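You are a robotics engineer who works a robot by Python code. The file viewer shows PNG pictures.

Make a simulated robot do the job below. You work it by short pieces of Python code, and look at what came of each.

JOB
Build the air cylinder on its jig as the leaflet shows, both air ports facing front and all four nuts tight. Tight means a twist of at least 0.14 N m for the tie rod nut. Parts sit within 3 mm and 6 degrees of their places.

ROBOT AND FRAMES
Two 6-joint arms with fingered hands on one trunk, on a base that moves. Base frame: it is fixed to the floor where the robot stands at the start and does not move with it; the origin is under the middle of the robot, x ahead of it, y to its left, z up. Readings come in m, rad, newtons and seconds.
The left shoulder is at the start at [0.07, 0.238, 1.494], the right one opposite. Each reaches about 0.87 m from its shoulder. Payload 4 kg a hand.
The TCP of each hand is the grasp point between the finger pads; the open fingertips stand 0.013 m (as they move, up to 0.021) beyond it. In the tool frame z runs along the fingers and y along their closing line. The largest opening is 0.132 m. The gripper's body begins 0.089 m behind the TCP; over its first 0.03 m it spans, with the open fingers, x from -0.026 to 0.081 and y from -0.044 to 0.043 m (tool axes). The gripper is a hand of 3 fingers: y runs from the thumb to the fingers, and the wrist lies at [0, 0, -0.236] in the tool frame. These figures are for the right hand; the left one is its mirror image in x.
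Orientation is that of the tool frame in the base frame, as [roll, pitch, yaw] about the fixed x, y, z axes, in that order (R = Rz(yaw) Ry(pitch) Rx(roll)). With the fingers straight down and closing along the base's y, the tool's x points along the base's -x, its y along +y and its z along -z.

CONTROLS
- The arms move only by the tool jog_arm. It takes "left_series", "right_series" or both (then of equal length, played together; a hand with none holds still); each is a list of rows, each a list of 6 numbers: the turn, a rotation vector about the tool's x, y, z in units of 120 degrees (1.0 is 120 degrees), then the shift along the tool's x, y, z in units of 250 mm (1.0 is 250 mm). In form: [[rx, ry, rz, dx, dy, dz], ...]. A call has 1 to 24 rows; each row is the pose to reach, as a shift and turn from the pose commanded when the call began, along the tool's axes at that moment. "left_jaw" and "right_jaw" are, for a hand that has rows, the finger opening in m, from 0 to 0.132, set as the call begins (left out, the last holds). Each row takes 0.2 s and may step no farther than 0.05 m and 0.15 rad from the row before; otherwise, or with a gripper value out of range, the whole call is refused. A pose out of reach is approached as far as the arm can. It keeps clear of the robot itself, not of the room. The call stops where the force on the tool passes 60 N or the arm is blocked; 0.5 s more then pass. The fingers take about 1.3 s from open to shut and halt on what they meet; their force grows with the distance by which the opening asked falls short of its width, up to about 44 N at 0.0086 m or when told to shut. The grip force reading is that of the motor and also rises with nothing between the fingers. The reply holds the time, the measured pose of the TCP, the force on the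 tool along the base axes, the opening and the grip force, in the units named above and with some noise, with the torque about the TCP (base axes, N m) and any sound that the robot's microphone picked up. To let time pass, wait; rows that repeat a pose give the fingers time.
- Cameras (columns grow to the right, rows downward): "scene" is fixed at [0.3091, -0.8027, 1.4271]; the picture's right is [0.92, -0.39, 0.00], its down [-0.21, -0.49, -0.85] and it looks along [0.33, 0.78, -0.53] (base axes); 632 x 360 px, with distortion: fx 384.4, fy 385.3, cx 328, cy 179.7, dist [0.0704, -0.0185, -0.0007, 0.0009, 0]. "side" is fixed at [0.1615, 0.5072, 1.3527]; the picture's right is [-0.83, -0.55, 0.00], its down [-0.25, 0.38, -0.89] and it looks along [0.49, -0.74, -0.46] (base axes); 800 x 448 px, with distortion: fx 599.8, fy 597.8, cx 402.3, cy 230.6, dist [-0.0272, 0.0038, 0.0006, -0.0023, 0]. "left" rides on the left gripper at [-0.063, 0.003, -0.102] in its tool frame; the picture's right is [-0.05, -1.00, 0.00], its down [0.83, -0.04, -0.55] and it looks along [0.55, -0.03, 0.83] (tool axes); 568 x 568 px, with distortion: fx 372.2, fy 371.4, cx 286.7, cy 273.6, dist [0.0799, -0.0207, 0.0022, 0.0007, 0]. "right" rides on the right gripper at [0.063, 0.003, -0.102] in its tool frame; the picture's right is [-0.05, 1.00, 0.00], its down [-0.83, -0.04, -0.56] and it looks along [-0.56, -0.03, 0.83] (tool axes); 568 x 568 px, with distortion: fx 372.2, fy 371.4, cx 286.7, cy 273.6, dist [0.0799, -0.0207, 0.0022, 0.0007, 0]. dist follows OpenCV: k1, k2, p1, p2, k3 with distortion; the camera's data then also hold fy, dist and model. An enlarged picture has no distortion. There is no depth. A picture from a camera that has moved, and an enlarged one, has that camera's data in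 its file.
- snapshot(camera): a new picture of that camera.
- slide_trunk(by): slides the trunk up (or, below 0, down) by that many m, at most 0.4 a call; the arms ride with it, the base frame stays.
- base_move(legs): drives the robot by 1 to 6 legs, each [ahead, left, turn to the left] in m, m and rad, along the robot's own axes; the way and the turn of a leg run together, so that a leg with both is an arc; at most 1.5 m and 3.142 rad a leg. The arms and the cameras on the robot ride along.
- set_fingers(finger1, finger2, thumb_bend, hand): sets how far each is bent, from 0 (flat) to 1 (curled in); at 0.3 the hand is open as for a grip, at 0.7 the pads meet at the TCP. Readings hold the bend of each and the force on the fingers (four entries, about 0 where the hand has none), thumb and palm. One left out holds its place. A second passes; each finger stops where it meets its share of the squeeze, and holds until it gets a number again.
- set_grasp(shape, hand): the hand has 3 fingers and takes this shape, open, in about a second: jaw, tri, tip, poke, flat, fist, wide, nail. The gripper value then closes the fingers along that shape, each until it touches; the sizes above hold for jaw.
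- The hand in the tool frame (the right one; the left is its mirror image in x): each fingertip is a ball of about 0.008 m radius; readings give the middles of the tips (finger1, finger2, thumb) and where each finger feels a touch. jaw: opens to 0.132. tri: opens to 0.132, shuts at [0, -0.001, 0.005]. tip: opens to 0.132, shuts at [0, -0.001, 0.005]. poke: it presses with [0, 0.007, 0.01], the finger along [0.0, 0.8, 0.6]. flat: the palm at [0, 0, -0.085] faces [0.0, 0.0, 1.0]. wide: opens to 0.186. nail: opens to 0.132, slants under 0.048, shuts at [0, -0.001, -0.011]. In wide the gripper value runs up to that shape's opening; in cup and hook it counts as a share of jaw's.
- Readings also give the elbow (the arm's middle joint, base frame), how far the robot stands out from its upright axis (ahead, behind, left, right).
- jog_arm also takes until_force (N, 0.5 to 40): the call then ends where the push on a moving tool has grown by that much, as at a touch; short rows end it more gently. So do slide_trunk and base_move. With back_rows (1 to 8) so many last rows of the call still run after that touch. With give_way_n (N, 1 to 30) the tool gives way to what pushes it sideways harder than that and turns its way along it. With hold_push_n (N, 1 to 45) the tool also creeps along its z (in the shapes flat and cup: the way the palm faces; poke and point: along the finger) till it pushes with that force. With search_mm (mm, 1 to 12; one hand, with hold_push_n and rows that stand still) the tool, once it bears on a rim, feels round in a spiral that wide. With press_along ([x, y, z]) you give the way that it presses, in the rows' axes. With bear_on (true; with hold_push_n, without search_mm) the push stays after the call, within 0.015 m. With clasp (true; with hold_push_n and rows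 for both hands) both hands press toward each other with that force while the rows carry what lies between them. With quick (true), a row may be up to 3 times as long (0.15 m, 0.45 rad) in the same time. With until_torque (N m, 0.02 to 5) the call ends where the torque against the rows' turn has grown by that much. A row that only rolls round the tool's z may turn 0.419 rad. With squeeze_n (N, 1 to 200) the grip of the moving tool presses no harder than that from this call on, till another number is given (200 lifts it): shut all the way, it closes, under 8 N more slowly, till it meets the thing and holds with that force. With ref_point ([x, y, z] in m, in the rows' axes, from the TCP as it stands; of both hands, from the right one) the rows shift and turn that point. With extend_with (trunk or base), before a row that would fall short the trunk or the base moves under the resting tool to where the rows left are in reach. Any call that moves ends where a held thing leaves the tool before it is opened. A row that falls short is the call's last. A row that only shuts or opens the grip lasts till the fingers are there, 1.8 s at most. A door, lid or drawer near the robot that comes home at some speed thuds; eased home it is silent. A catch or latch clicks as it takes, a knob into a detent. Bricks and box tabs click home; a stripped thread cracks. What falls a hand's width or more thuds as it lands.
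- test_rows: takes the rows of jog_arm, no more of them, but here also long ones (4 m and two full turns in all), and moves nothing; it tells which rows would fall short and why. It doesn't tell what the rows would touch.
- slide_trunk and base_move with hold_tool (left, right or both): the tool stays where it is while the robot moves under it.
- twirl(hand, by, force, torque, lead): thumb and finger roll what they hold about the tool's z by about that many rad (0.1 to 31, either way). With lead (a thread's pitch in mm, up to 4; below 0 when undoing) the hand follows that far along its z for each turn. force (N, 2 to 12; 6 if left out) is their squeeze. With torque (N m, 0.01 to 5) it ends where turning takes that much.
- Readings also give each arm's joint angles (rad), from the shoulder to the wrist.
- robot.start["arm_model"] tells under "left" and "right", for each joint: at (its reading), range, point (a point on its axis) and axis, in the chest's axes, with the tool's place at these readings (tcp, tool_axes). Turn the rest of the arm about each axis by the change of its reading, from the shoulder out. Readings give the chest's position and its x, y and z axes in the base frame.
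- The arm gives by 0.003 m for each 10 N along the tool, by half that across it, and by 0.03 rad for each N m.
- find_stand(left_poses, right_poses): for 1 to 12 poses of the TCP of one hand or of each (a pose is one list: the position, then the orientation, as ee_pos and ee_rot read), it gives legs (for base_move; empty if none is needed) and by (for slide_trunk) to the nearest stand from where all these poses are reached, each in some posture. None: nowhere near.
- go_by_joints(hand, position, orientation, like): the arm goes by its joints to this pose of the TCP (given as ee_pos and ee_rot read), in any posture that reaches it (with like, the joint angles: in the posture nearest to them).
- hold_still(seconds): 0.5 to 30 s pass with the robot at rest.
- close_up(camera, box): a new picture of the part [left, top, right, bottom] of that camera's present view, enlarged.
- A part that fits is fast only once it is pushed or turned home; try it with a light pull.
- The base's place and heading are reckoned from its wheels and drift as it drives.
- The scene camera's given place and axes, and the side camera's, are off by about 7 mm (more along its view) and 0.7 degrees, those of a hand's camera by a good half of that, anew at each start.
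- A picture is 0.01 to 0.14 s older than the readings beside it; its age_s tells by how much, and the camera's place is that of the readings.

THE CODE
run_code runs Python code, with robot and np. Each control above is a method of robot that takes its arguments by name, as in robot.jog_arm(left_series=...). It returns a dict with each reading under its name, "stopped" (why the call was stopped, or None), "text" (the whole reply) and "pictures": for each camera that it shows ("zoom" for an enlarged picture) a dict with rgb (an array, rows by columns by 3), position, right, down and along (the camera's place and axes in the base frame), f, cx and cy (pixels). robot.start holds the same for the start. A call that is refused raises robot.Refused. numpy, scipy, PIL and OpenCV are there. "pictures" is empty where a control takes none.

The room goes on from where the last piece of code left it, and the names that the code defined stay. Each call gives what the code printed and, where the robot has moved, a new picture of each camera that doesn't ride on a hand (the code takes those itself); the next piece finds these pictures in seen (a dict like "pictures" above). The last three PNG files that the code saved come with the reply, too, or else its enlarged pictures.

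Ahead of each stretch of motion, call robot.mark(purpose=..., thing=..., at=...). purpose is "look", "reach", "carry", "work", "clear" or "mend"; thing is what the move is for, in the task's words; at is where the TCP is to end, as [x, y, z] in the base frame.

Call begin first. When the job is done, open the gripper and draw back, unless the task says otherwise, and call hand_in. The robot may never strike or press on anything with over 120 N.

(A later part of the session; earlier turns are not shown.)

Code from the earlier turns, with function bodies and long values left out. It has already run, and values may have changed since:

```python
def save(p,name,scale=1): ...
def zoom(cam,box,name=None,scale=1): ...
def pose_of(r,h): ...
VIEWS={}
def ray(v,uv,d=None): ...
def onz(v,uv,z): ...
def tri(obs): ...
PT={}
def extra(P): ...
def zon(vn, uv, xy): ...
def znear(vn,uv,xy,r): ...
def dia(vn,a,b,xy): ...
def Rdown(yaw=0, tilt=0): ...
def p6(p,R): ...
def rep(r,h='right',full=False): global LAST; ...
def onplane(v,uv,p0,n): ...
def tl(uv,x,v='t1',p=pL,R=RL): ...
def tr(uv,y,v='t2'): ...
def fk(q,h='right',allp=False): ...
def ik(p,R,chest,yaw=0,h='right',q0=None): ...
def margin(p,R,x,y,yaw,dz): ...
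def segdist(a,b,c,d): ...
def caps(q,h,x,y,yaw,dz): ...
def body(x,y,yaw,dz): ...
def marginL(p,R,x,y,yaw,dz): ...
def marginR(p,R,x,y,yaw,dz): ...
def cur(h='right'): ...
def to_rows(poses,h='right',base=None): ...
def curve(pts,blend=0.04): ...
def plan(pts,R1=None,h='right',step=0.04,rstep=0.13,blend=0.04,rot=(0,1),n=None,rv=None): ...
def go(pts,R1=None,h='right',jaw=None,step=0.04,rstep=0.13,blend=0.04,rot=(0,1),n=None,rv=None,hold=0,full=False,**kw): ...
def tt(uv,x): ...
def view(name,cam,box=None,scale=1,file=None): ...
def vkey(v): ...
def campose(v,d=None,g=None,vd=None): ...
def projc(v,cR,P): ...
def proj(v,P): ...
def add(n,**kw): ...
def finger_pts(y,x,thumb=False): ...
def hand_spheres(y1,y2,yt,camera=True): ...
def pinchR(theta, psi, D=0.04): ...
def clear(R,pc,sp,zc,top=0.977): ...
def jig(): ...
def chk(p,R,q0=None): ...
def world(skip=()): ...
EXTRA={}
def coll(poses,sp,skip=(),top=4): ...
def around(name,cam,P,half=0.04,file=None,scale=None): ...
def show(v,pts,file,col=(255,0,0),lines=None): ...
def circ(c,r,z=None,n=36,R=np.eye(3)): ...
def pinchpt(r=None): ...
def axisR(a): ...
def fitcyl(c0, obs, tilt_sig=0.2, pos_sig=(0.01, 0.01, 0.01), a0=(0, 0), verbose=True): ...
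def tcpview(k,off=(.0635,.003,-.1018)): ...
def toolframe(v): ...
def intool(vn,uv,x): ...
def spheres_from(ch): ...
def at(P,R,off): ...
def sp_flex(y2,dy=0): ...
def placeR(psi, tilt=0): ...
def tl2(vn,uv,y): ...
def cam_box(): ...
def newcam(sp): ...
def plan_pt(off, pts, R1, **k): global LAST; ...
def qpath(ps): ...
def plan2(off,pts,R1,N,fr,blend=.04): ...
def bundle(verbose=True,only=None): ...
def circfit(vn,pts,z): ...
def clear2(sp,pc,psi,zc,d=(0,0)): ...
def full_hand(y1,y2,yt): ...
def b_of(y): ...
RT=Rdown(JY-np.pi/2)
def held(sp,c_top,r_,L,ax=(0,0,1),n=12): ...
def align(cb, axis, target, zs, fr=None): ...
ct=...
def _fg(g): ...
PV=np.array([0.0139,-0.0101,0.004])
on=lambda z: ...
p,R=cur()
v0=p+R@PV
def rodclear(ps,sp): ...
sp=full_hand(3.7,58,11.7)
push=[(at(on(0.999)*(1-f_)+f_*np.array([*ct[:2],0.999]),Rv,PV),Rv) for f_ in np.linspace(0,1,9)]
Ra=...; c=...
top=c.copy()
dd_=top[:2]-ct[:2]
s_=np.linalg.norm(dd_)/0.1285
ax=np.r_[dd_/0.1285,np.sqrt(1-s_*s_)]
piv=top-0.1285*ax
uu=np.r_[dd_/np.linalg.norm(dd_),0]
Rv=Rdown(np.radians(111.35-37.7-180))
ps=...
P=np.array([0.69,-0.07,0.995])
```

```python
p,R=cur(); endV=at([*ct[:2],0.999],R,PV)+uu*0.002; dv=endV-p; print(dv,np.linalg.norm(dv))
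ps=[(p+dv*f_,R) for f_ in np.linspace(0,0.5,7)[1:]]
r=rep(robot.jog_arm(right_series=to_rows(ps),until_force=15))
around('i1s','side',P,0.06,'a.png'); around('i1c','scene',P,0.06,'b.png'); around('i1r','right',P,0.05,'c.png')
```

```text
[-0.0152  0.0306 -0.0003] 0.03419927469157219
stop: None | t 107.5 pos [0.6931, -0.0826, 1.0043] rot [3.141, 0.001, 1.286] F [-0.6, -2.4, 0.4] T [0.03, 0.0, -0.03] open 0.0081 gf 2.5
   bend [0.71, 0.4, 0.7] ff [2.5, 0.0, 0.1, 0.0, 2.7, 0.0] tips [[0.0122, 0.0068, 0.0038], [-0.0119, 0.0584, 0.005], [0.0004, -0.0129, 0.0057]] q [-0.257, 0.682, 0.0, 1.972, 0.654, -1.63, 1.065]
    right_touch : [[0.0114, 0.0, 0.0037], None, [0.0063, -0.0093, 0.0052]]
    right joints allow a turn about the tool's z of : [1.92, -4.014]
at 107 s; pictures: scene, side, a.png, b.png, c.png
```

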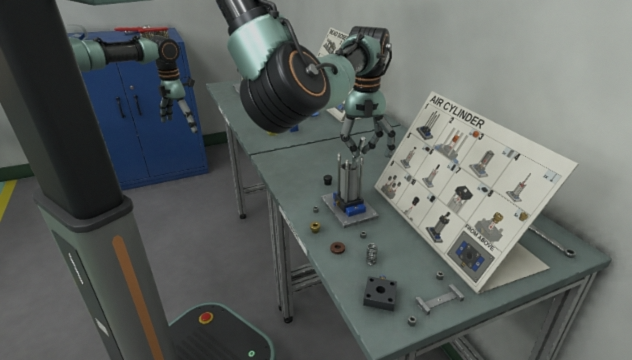

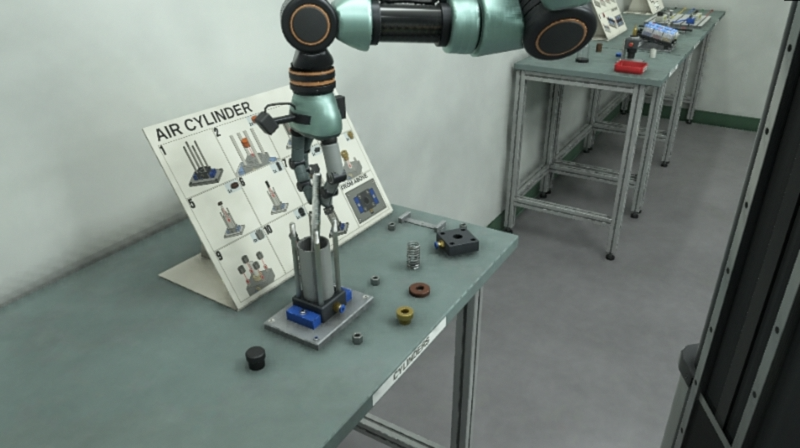

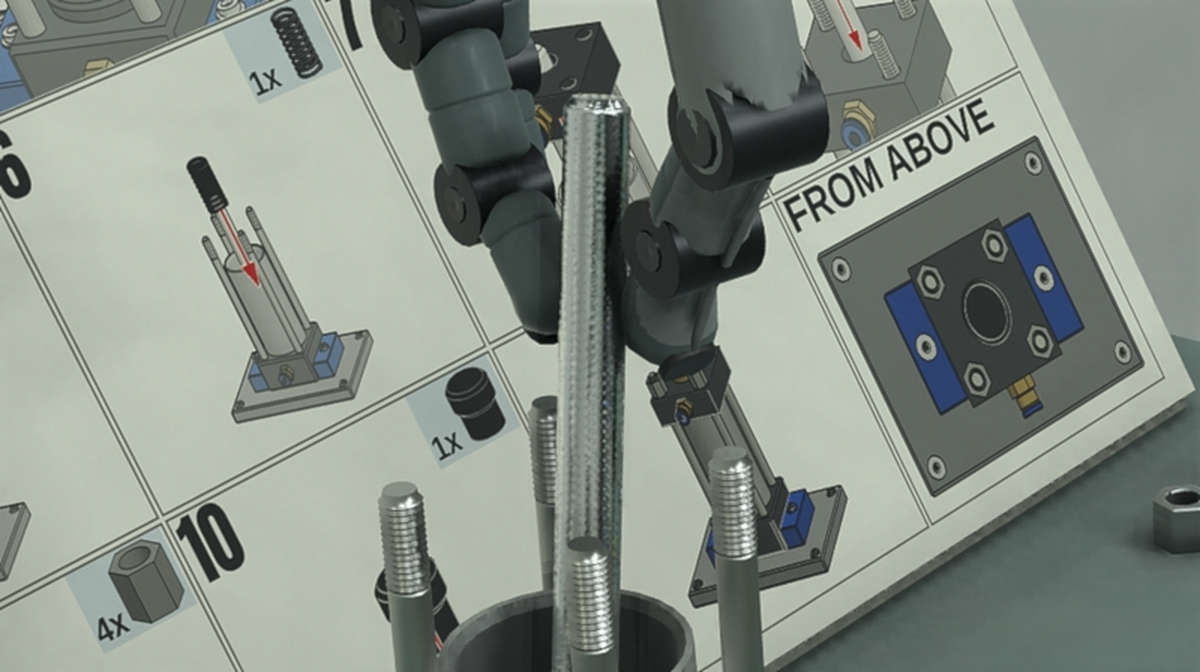

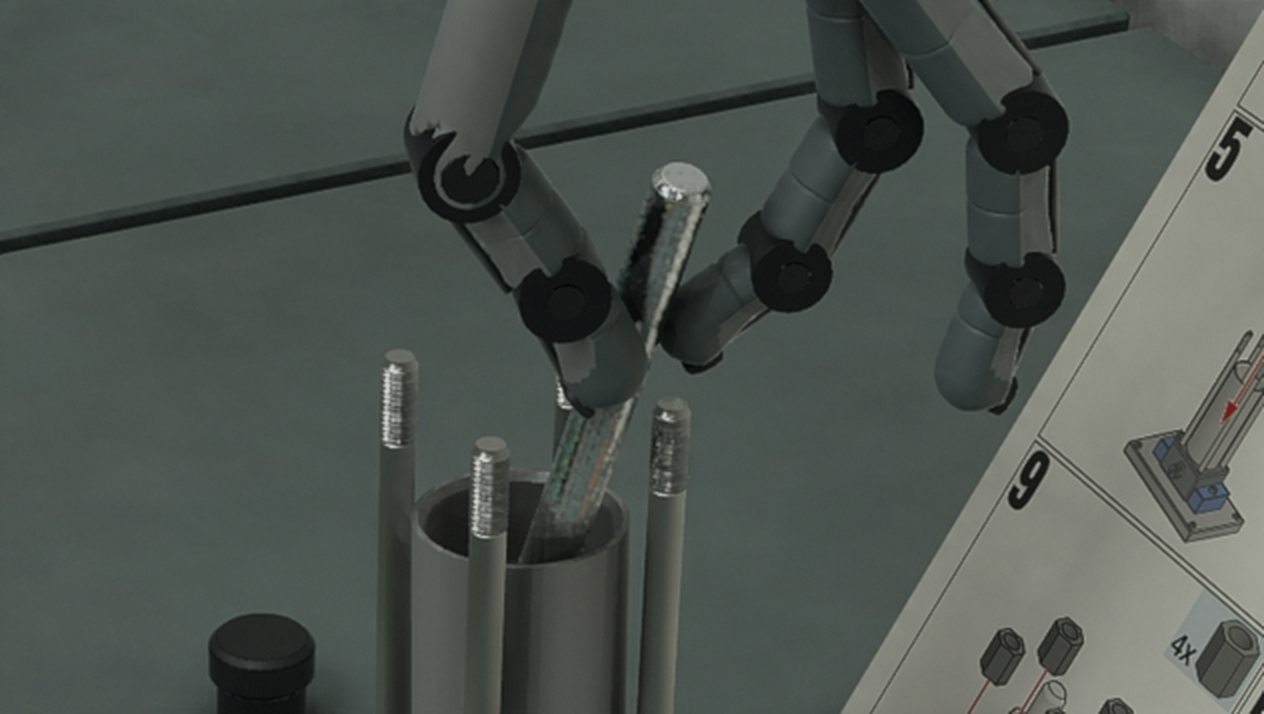

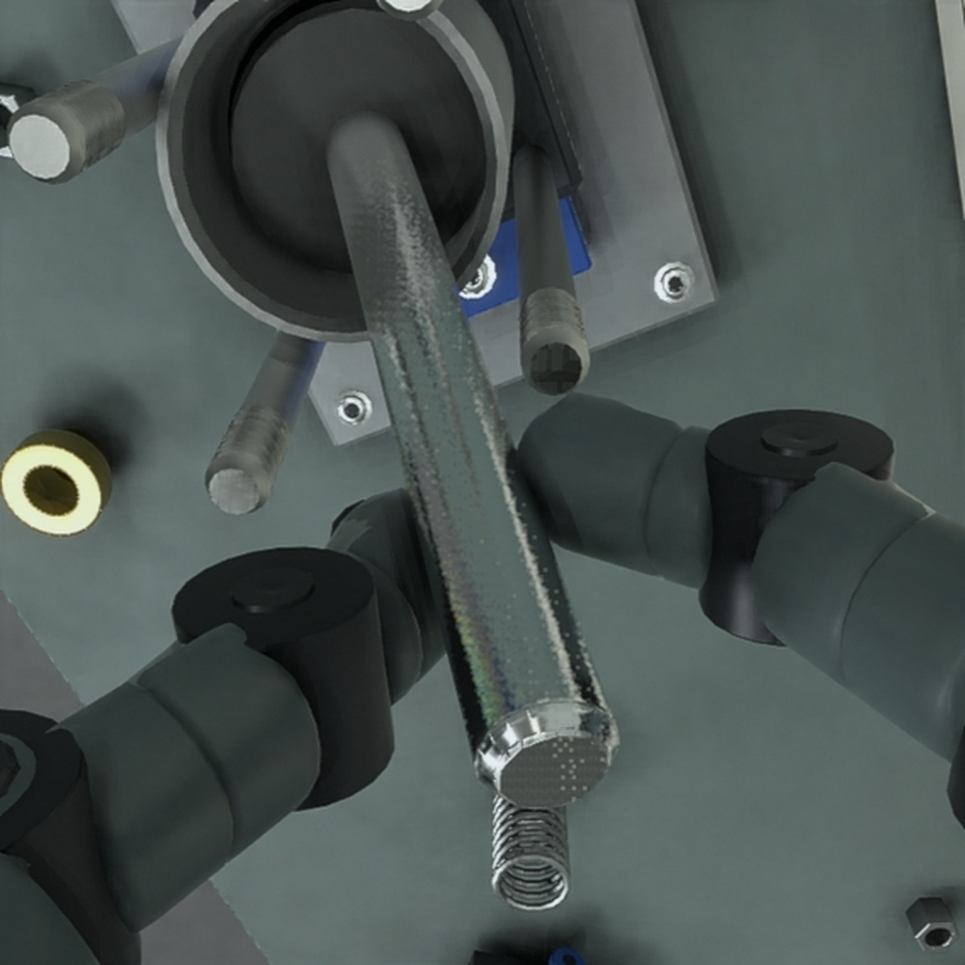

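```python
around('i2s','side',[*ct[:2],0.90],0.07,'a.png'); around('i2c','scene',[*ct[:2],0.90],0.07,'b.png')
show('i2s',[],'a.png',lines=[circ([*ct[:2],0.9439],0.0227),circ([*ct[:2],0.859],0.0227)]);show('i2c',[],'b.png',lines=[circ([*ct[:2],0.9439],0.0227),circ([*ct[:2],0.859],0.0227)])
print(tri({'i1s':(598,99),'i1c':(682,177)}))
```

```text
[ 0.6944 -0.08    1.036 ]
at 107 s; pictures: a.png, b.png
```

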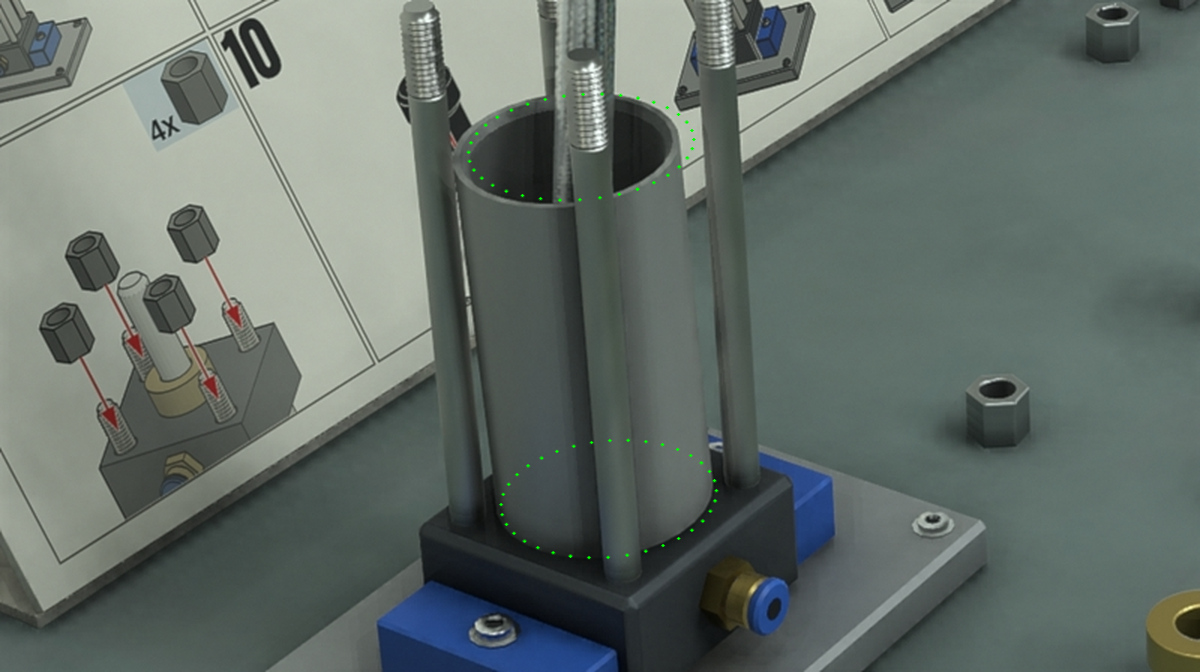

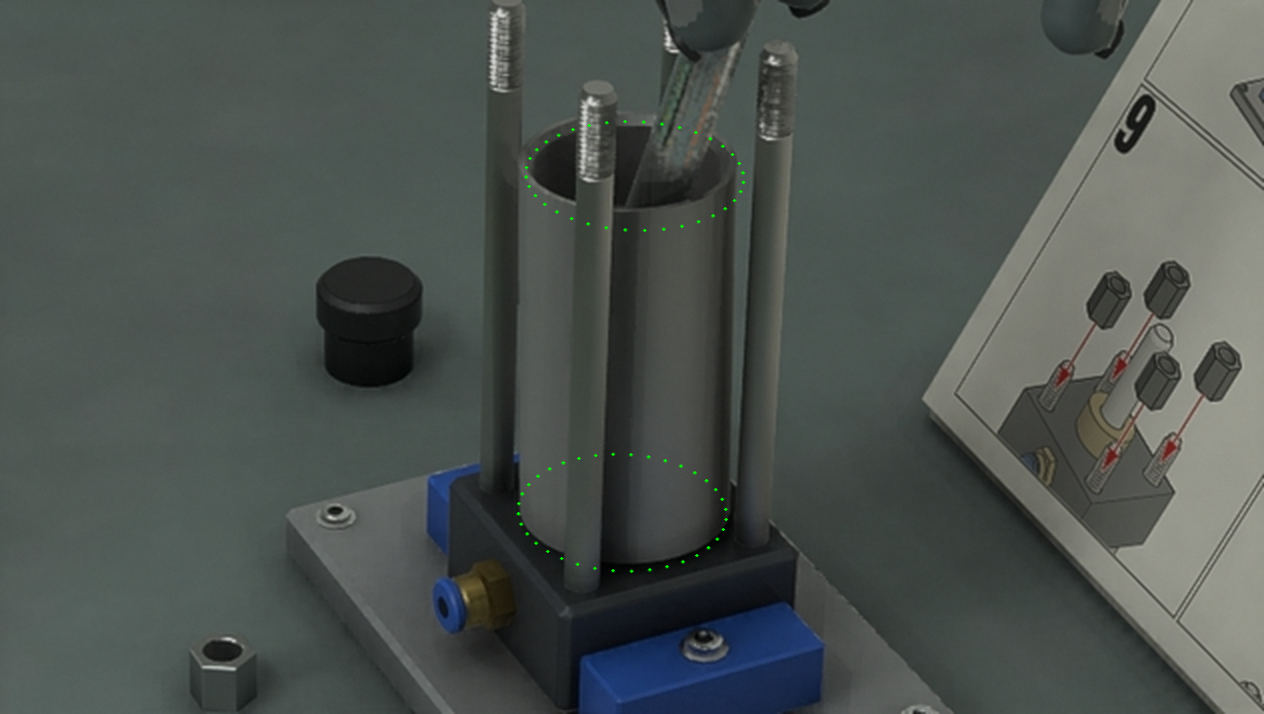

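```python
r=rep(robot.set_fingers(finger1=0.76,thumb_bend=0.705,hand='right'))
around('i3s','side',[0.685,-0.06,0.95],0.105,'a.png'); around('i3c','scene',[0.685,-0.06,0.95],0.105,'b.png'); around('i3r','right',P,0.05,'c.png')
```

```text
stop: None | t 108.5 pos [0.6928, -0.0844, 1.0022] rot [3.141, 0.002, 1.285] F [0.3, -4.3, 0.2] T [-0.03, 0.02, 0.02] open 0.0011 gf 7.7
   bend [0.72, 0.4, 0.72] ff [7.3, 0.0, 0.0, 0.0, 7.8, 0.0] tips [[0.0119, 0.0059, 0.0006], [-0.0119, 0.0584, 0.005], [0.0004, -0.0062, 0.003]] q [-0.258, 0.681, 0.0, 1.969, 0.651, -1.628, 1.063]
    left_mean force : [0.04, -0.08, 0.12]
    right_mean force : [0.55, -3.63, 0.14]
    right_touch : [[0.0107, 0.0001, 0.0006], None, [0.007, -0.0062, -0.0021]]
at 108 s; pictures: scene, side, a.png, b.png, c.png
```

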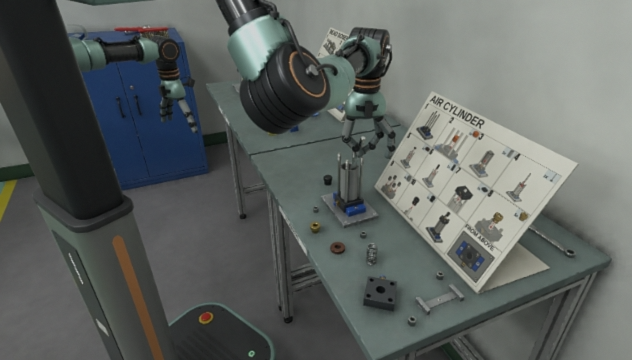

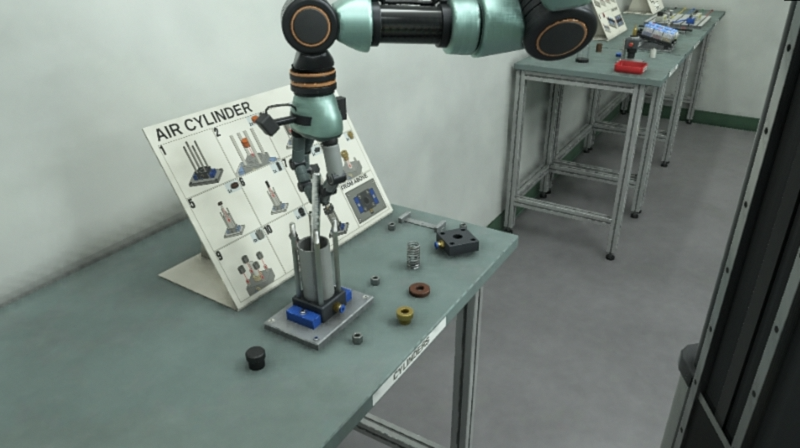

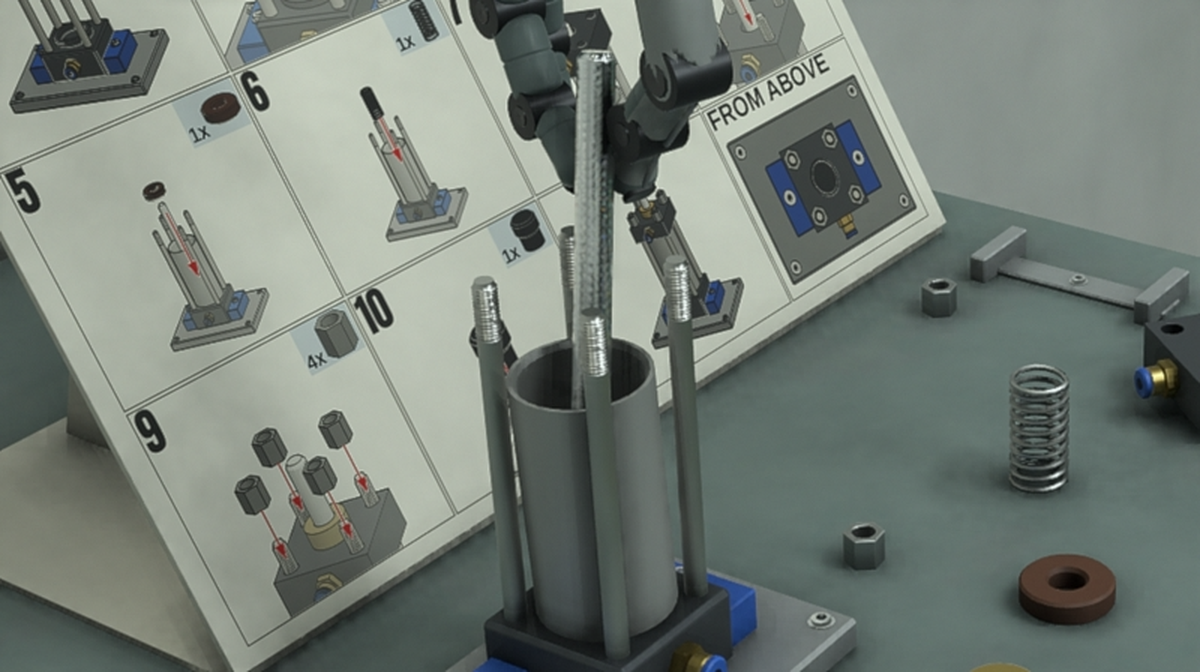

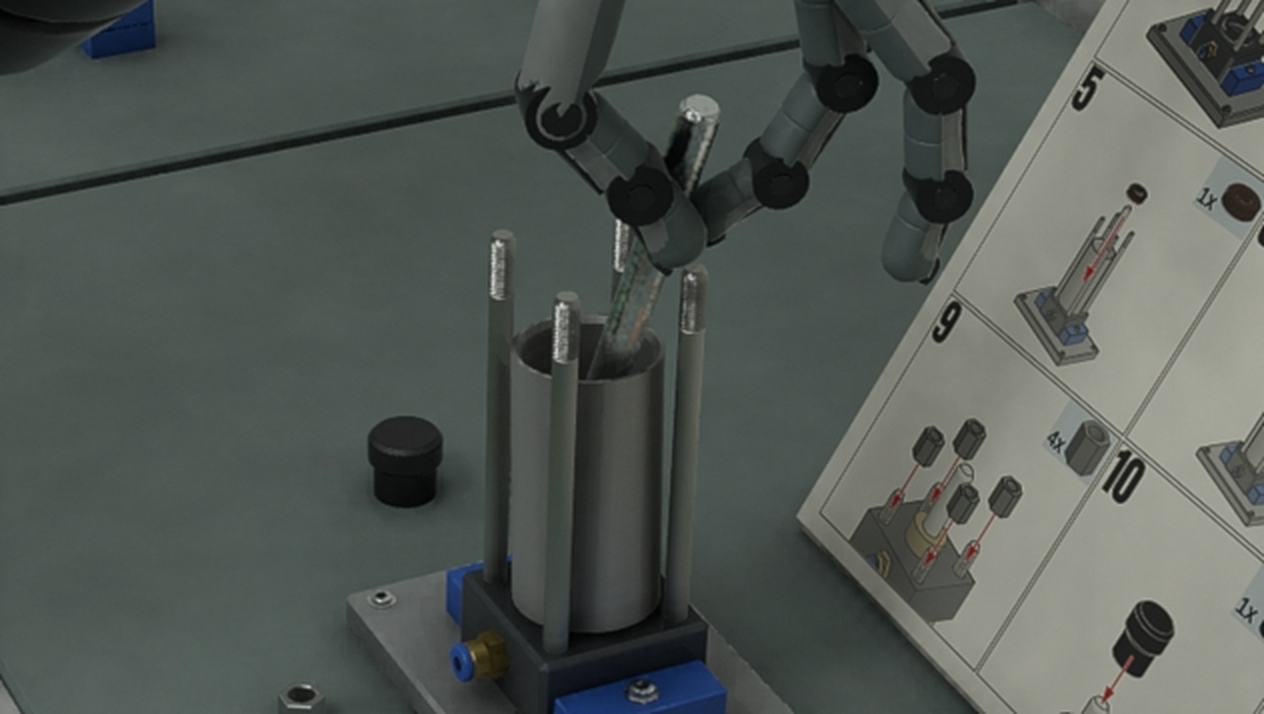

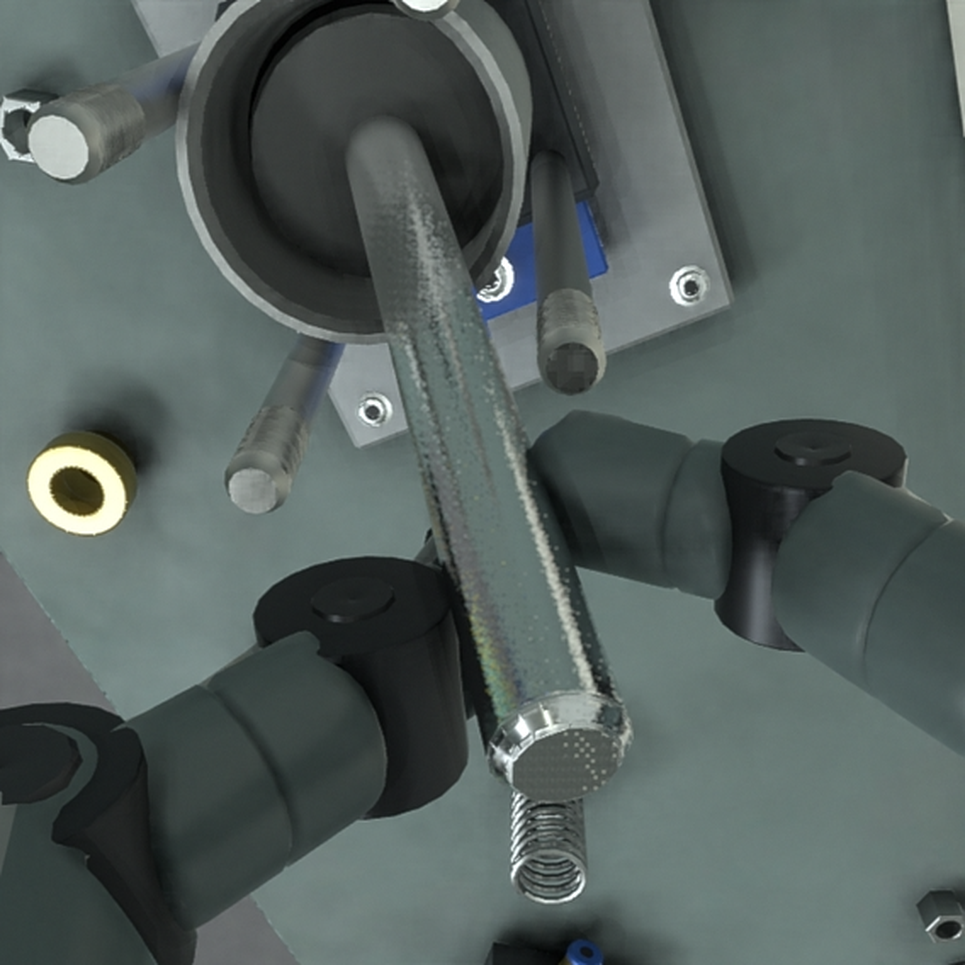

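```python
p,R=cur(); PV2=np.array([0.0128,-0.0065,0.002]); w=p+R@PV2; dv=np.r_[ct[:2]-w[:2],0]; print(w,dv); dv*=1-0.003/np.linalg.norm(dv)
ps=[(p+dv*f_,R) for f_ in np.linspace(0,1,9)[1:]]
r=rep(robot.jog_arm(right_series=to_rows(ps),until_force=10))
around('i4s','side',[0.685,-0.06,0.95],0.105,'a.png'); around('i4c','scene',[0.685,-0.06,0.95],0.105,'b.png'); around('i4r','right',P,0.05,'c.png')
```

```text
[ 0.6902 -0.0703  1.0002] [-0.0109  0.0213  0.    ]
stop: stopped in row 6 (right hand): the held thing left the tool; the commanded pose is now the measured one | t 110.0 pos [0.6883, -0.0739, 1.0044] rot [3.142, 0.0, 1.285] F [-0.2, -0.3, -0.7] T [-0.02, 0.02, 0.0] open 0.0003 gf 0.0
   bend [0.76, 0.4, 0.69] ff [0.0, 0.0, 0.1, 0.1, 0.1, 0.0] tips [[0.0122, -0.0021, -0.0032], [-0.0119, 0.0584, 0.005], [0.0, -0.0105, 0.004]] q [-0.246, 0.637, 0.0, 1.984, 0.616, -1.662, 1.059]
    right joints allow a turn about the tool's z of : [1.92, -4.014]
    stopped in row 6 (right hand) : the held thing left the tool; the commanded pose is now the measured one
at 110 s; pictures: scene, side, a.png, b.png, c.png
```

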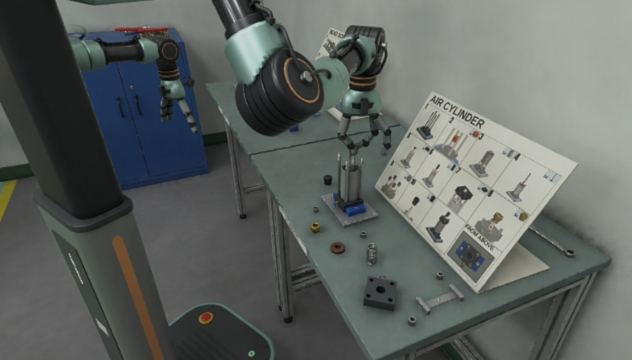

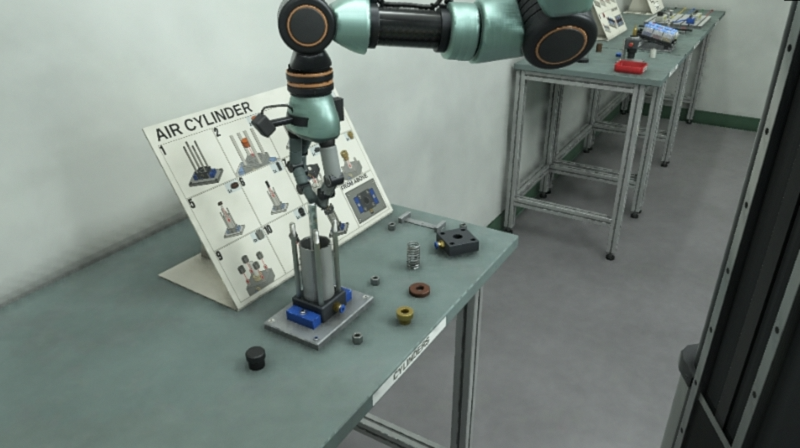

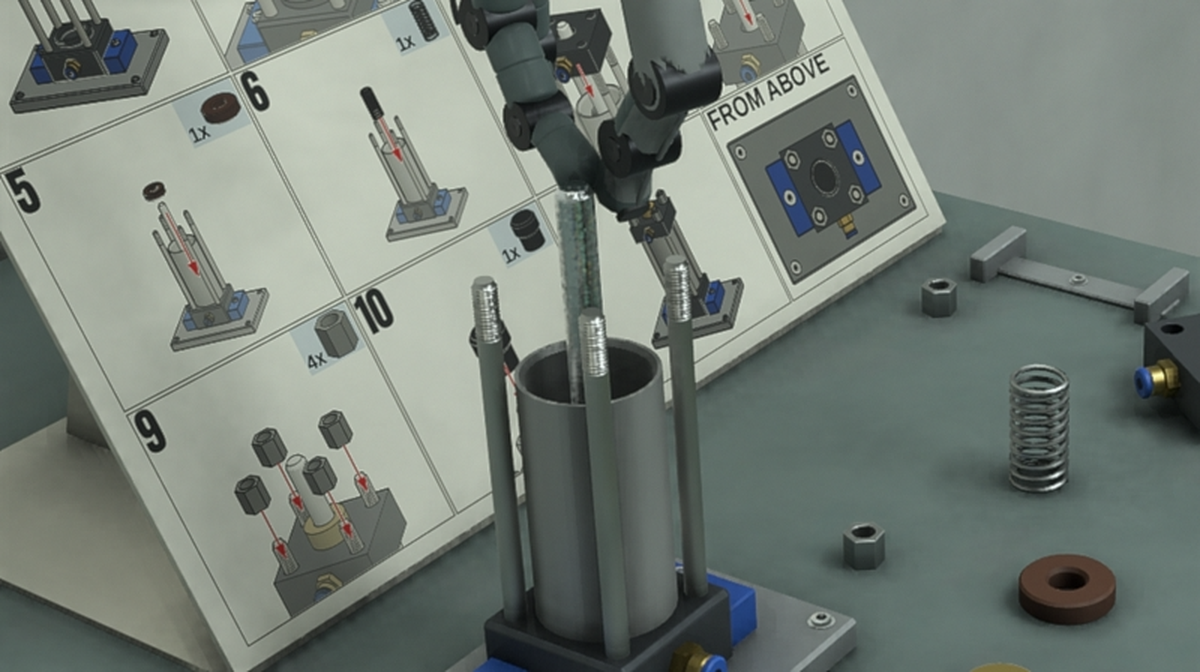

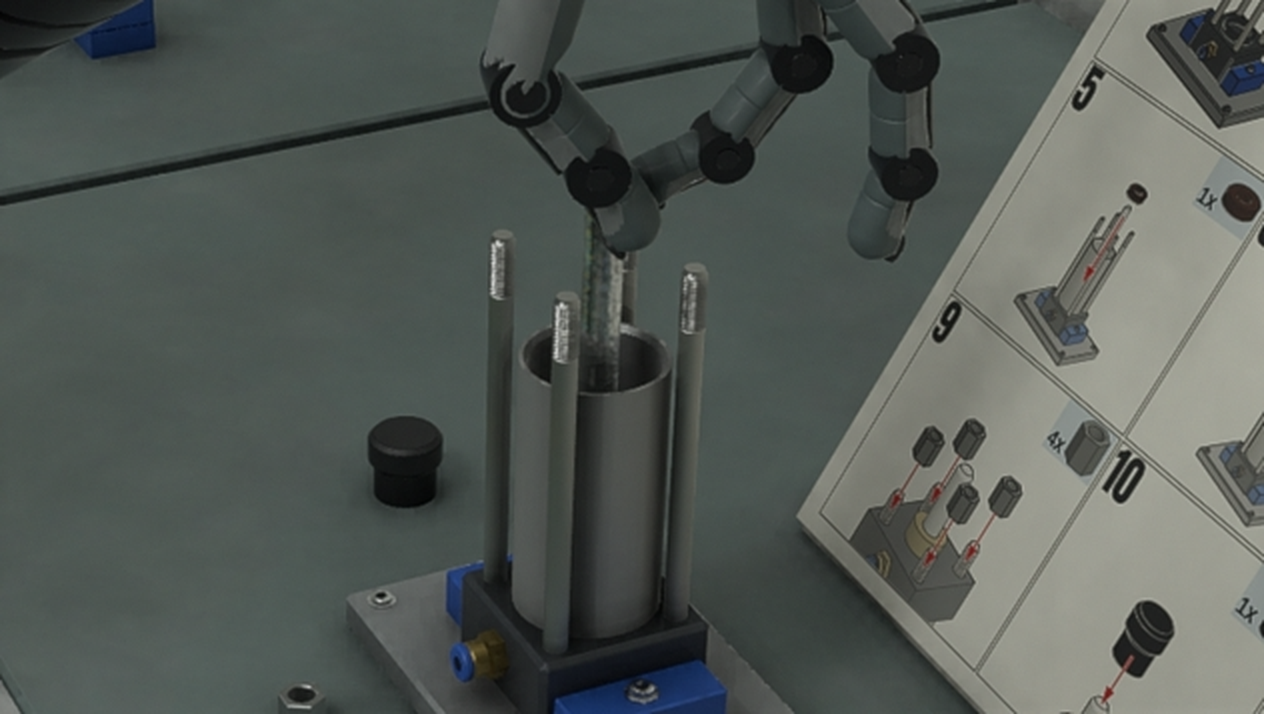

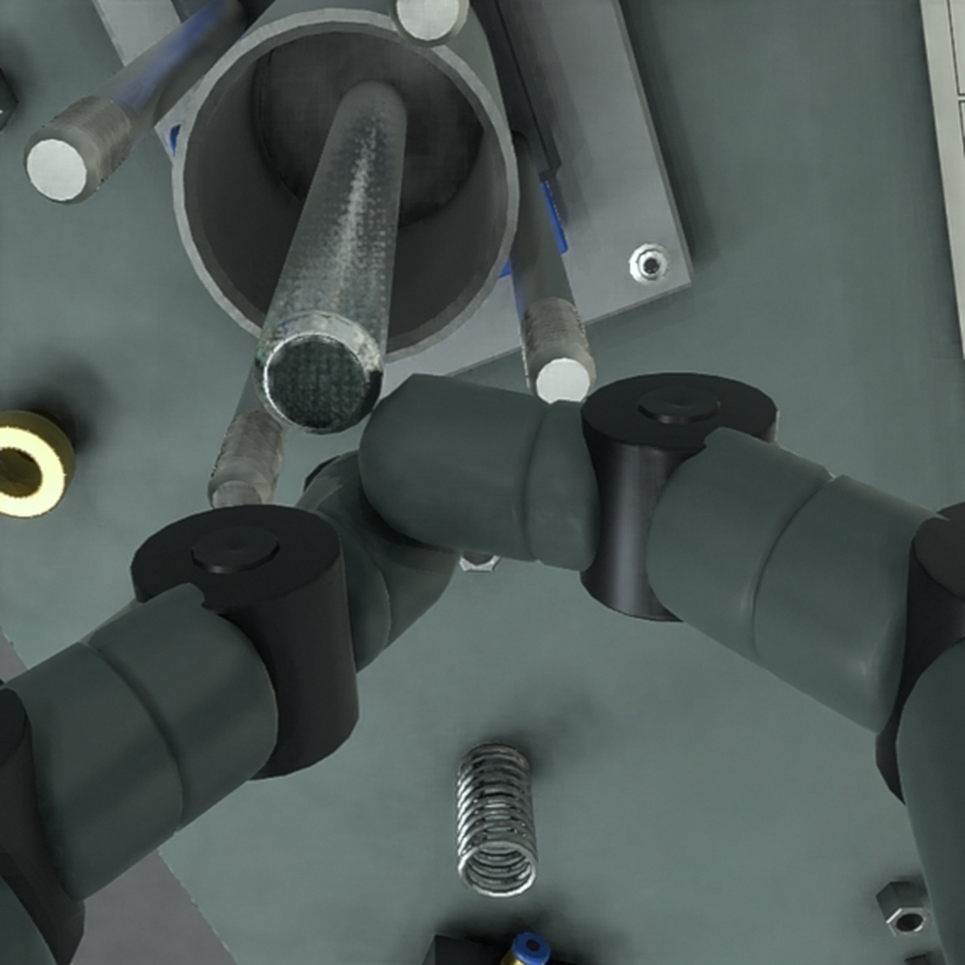

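```python
around('i5s','side',[*ct[:2],0.975],0.045,'a.png'); around('i5c','scene',[*ct[:2],0.965],0.045,'b.png')
for n_,f_ in(('i5s','a.png'),('i5c','b.png')): show(n_,[[*ct[:2],1.006]],f_,lines=[circ([*ct[:2],0.9439],0.0227),circ([*ct[:2],1.004],0.006)])
print(tri({'i4r':(317,383),'i4s':(575,190)}))
```

```text
[ 0.6802 -0.0505  1.0052]
at 110 s; pictures: a.png, b.png
```

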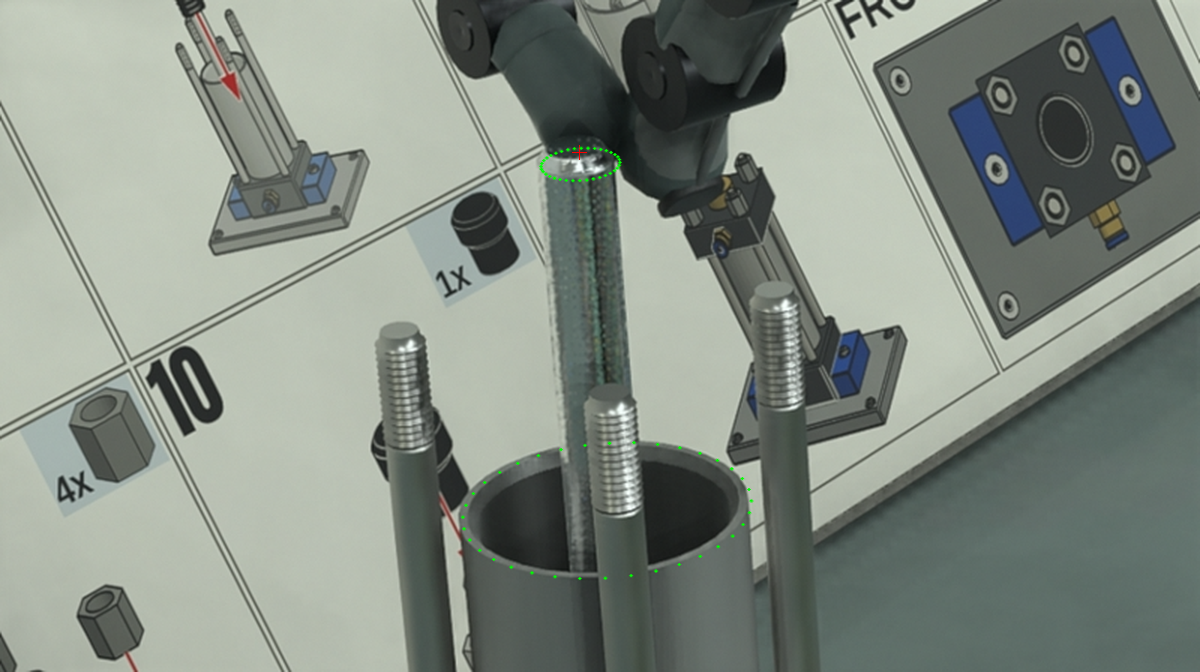

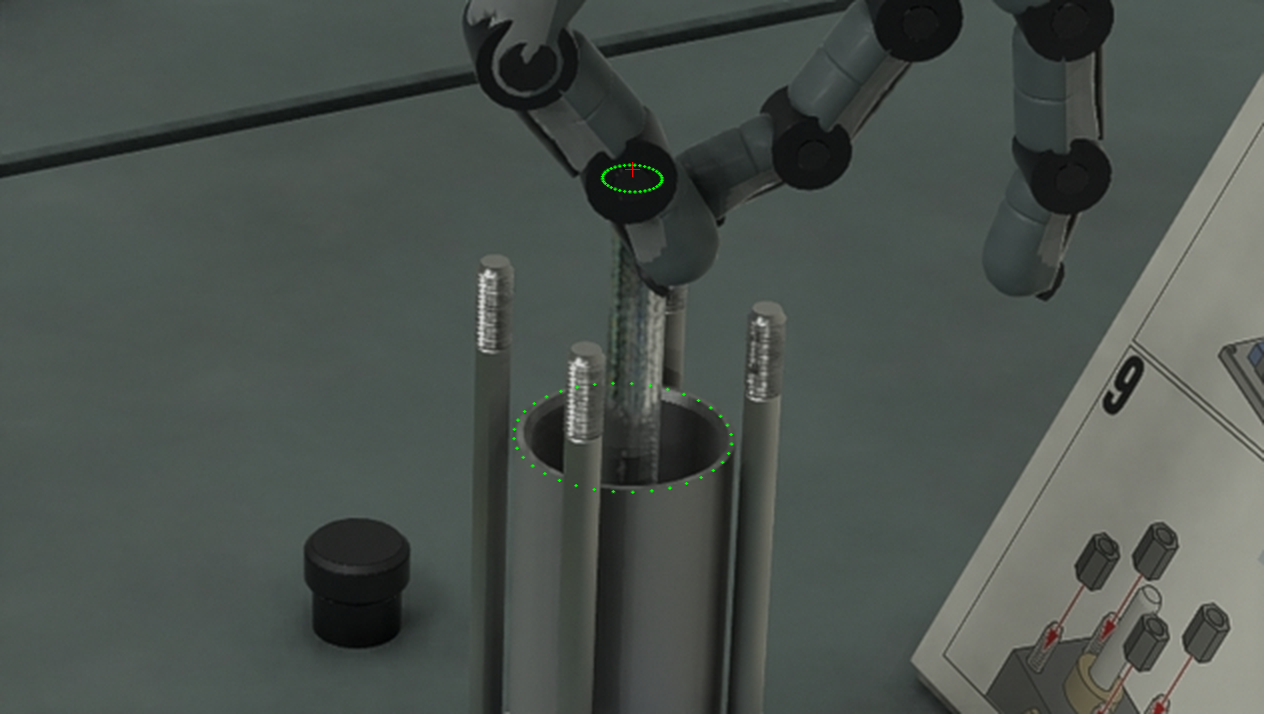

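```python
for k in [k for k in EXTRA if k.startswith('lean')]: EXTRA.pop(k)
EXTRA['prodJ']=(np.array([0.6798,-0.0495]),0.006,1.006)
print(onz(VIEWS['h2r'],(497,333),0.828),PT['ring'])
p,R=cur(); ringc=PT['ring'].copy()
hov=at([ringc[0],ringc[1],0.848],RT,np.array([0,0.0015,0]))
ps=plan([p+[0.004,-0.035,0.004],[0.63,-0.155,0.97],[hov[0],hov[1],0.89],hov],RT,step=0.035,blend=0.035,rot=(0.1,0.8))
qpath(ps); coll(ps,full_hand(30,30,30)); print(len(ps))
robot.mark(purpose='reach',thing='brown ring',at=[float(hov[0]),float(hov[1]),0.832])
r=rep(robot.jog_arm(right_series=to_rows(ps),right_jaw=0.044))
around('j1s','side',ringc+[0,0,.012],0.04,'a.png'); around('j1c','scene',ringc+[0,0,.012],0.04,'b.png'); around('j1r','right',ringc,0.05,'c.png'); print(pinchpt()-ringc)
```

```text
[ 0.5874 -0.182   0.828 ] [ 0.5881 -0.1844  0.8281]
q min [-0.69  0.59  0.    1.69  0.55 -1.62  0.57  0.  ] max [-0.27  0.95  0.    2.02  0.79 -1.06  1.09  0.  ] max step [0.13 0.13 0.   0.09 0.09 0.14 0.13 0.  ]
clearance [('ring', (12.2, 'f2', 8)), ('tr_mm', (13.5, 'th', 0)), ('prodJ', (14.6, 'th', 0)), ('tr_pm', (18.1, 'f1', 0))]
9
stop: None | t 112.9 pos [0.5872, -0.1819, 0.8485] rot [-3.141, -0.006, 1.611] F [-0.3, -0.9, -0.1] T [-0.03, 0.03, 0.0] open 0.0425 gf 0.0
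   bend [0.61, 0.61, 0.43] ff [0.0, 0.0, 0.0, 0.0, 0.0, 0.0] tips [[0.0119, 0.03, -0.0111], [-0.0118, 0.0293, -0.0112], [0.0, -0.0312, -0.0115]] q [-0.616, 0.599, 0.0, 1.698, 0.559, -1.059, 0.571]
    right joints allow a turn about the tool's z of : [2.443, -3.491]
[[ 0.0286  0.0155  0.0316]
 [ 0.0289 -0.0082  0.0315]
 [-0.0321  0.0011  0.0319]]
at 113 s; pictures: scene, side, a.png, b.png, c.png
```

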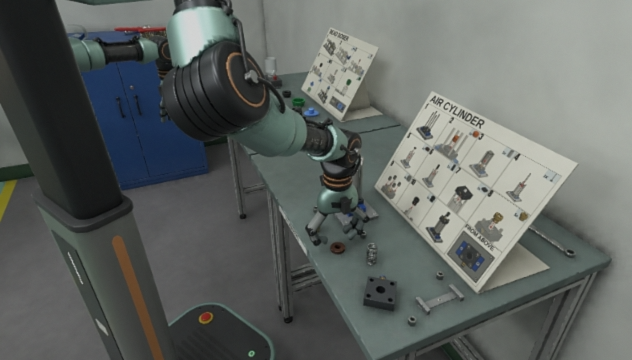

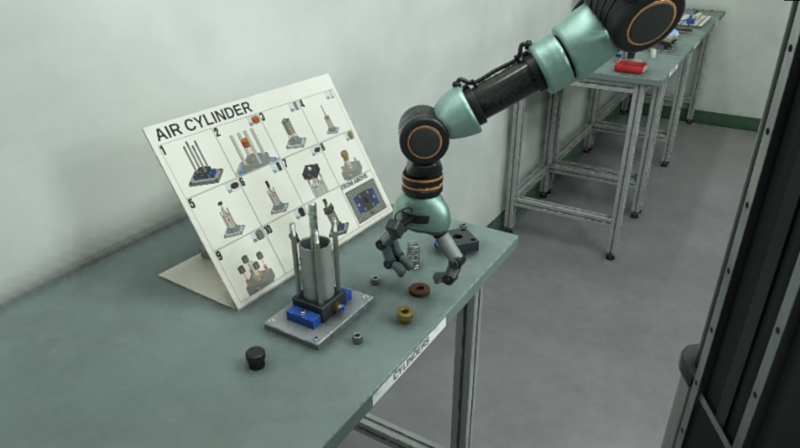

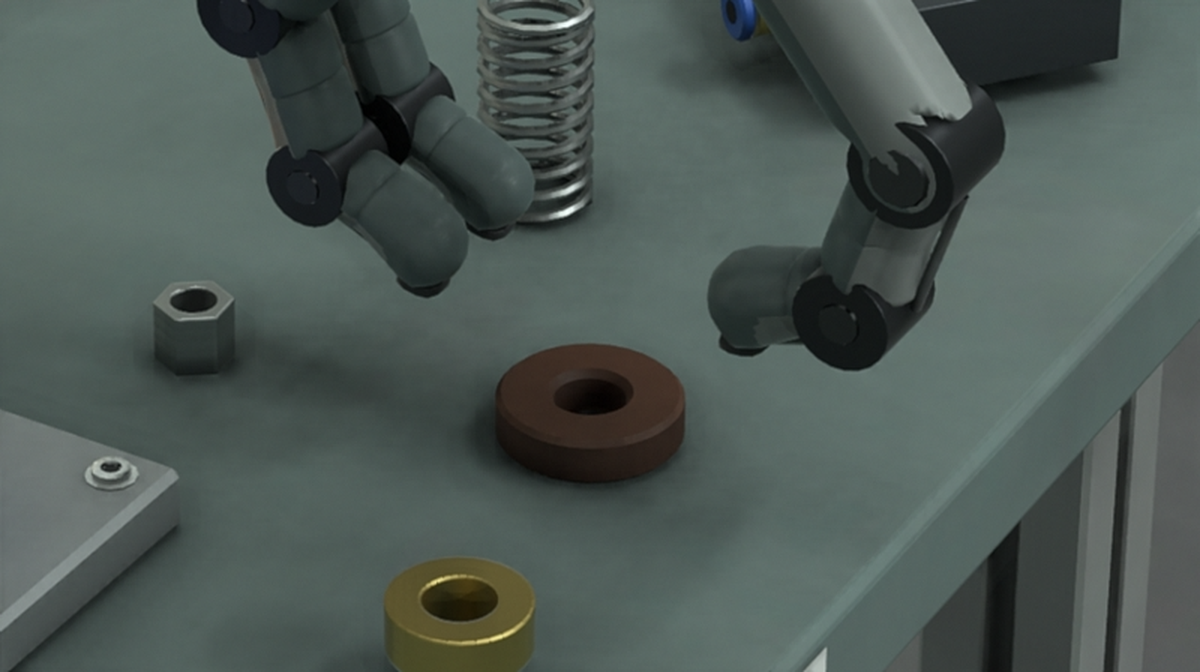

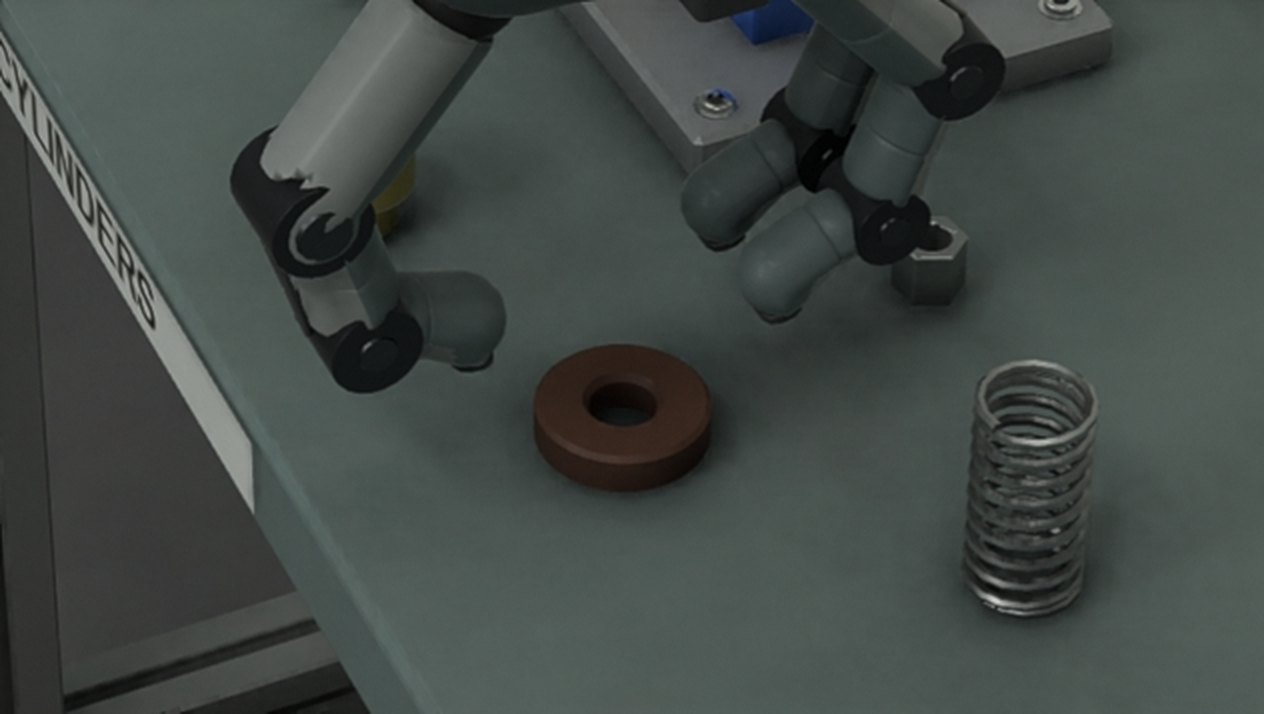

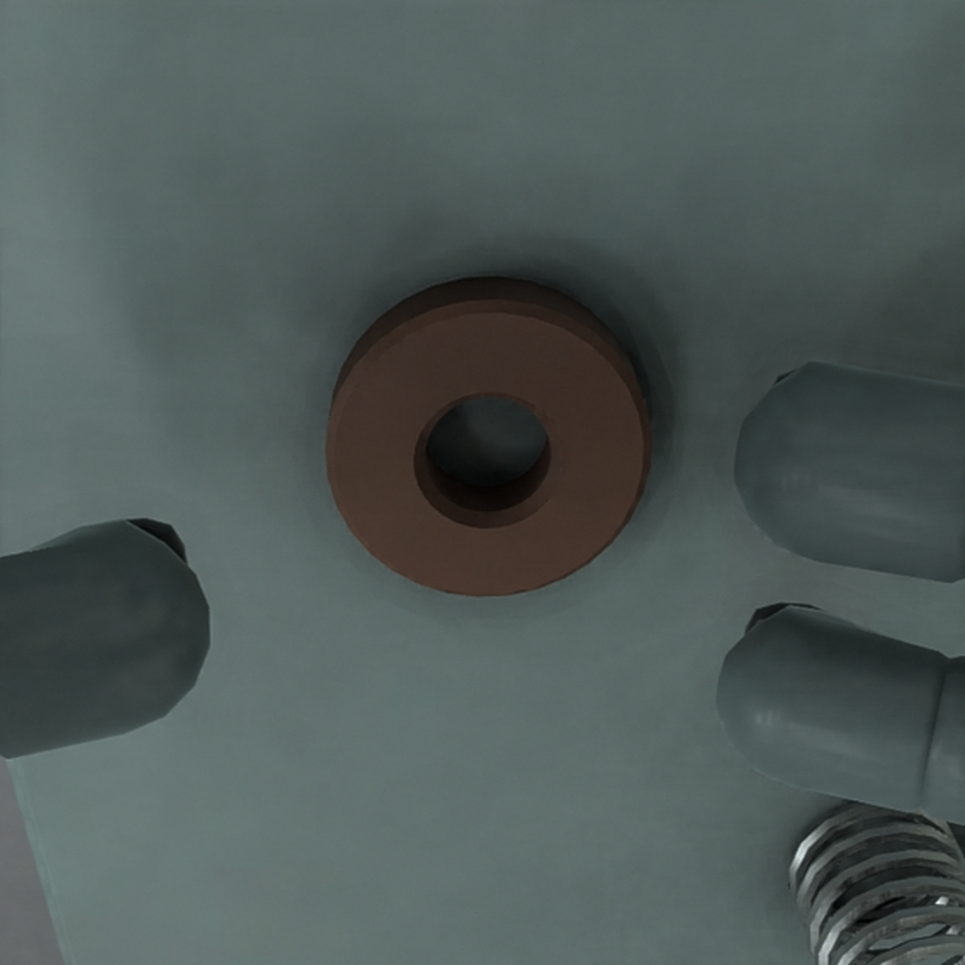

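```python
th=tri({'j1s':(752,294),'j1c':(464,315)}); f1=tri({'j1s':(427,245),'j1c':(718,203)}); f2=tri({'j1s':(494,187),'j1c':(779,277)})
print('tips',f1,f2,th,'\nreadings',pinchpt())
print('nails',tri({'j1s':(743,347),'j1c':(473,364)})-th,tri({'j1s':(420,289),'j1c':(722,243)})-f1,tri({'j1s':(490,231),'j1c':(779,316)})-f2)
rc=tri({'j1s':(593,391),'j1c':(620,400)}); print('ring',rc)
v=VIEWS['j1r']; p,R=toolframe(v); P_=onz(v,(483,459),rc[2]); print('in tool',R.T@(P_-p),P_)
print('mid tips',((f1+f2)/2+th)/2-rc)
print(circfit('j1r',[(327,455),(651,445),(485,597),(485,300),(372,562),(600,560)],rc[2]-0.001))
```

```text
tips [ 0.614 -0.17   0.857] [ 0.6155 -0.194   0.8567] [ 0.5556 -0.1841  0.8592] 
readings [[ 0.6167 -0.1689  0.8597]
 [ 0.617  -0.1926  0.8596]
 [ 0.556  -0.1832  0.86  ]]
nails [ 0.0017 -0.0006 -0.0118] [ 0.0013 -0.0002 -0.0099] [ 0.0006  0.0001 -0.0096]
ring [ 0.5877 -0.1844  0.8278]
in tool [-0.0015  0.0014  0.021 ] [ 0.5881 -0.1824  0.8278]
mid tips [-0.0026  0.0013  0.0302]
(array([ 0.5887, -0.183 ,  0.0173]), np.float64(0.000386823647622183))
at 113 s; pictures: none, as the robot has not moved
```

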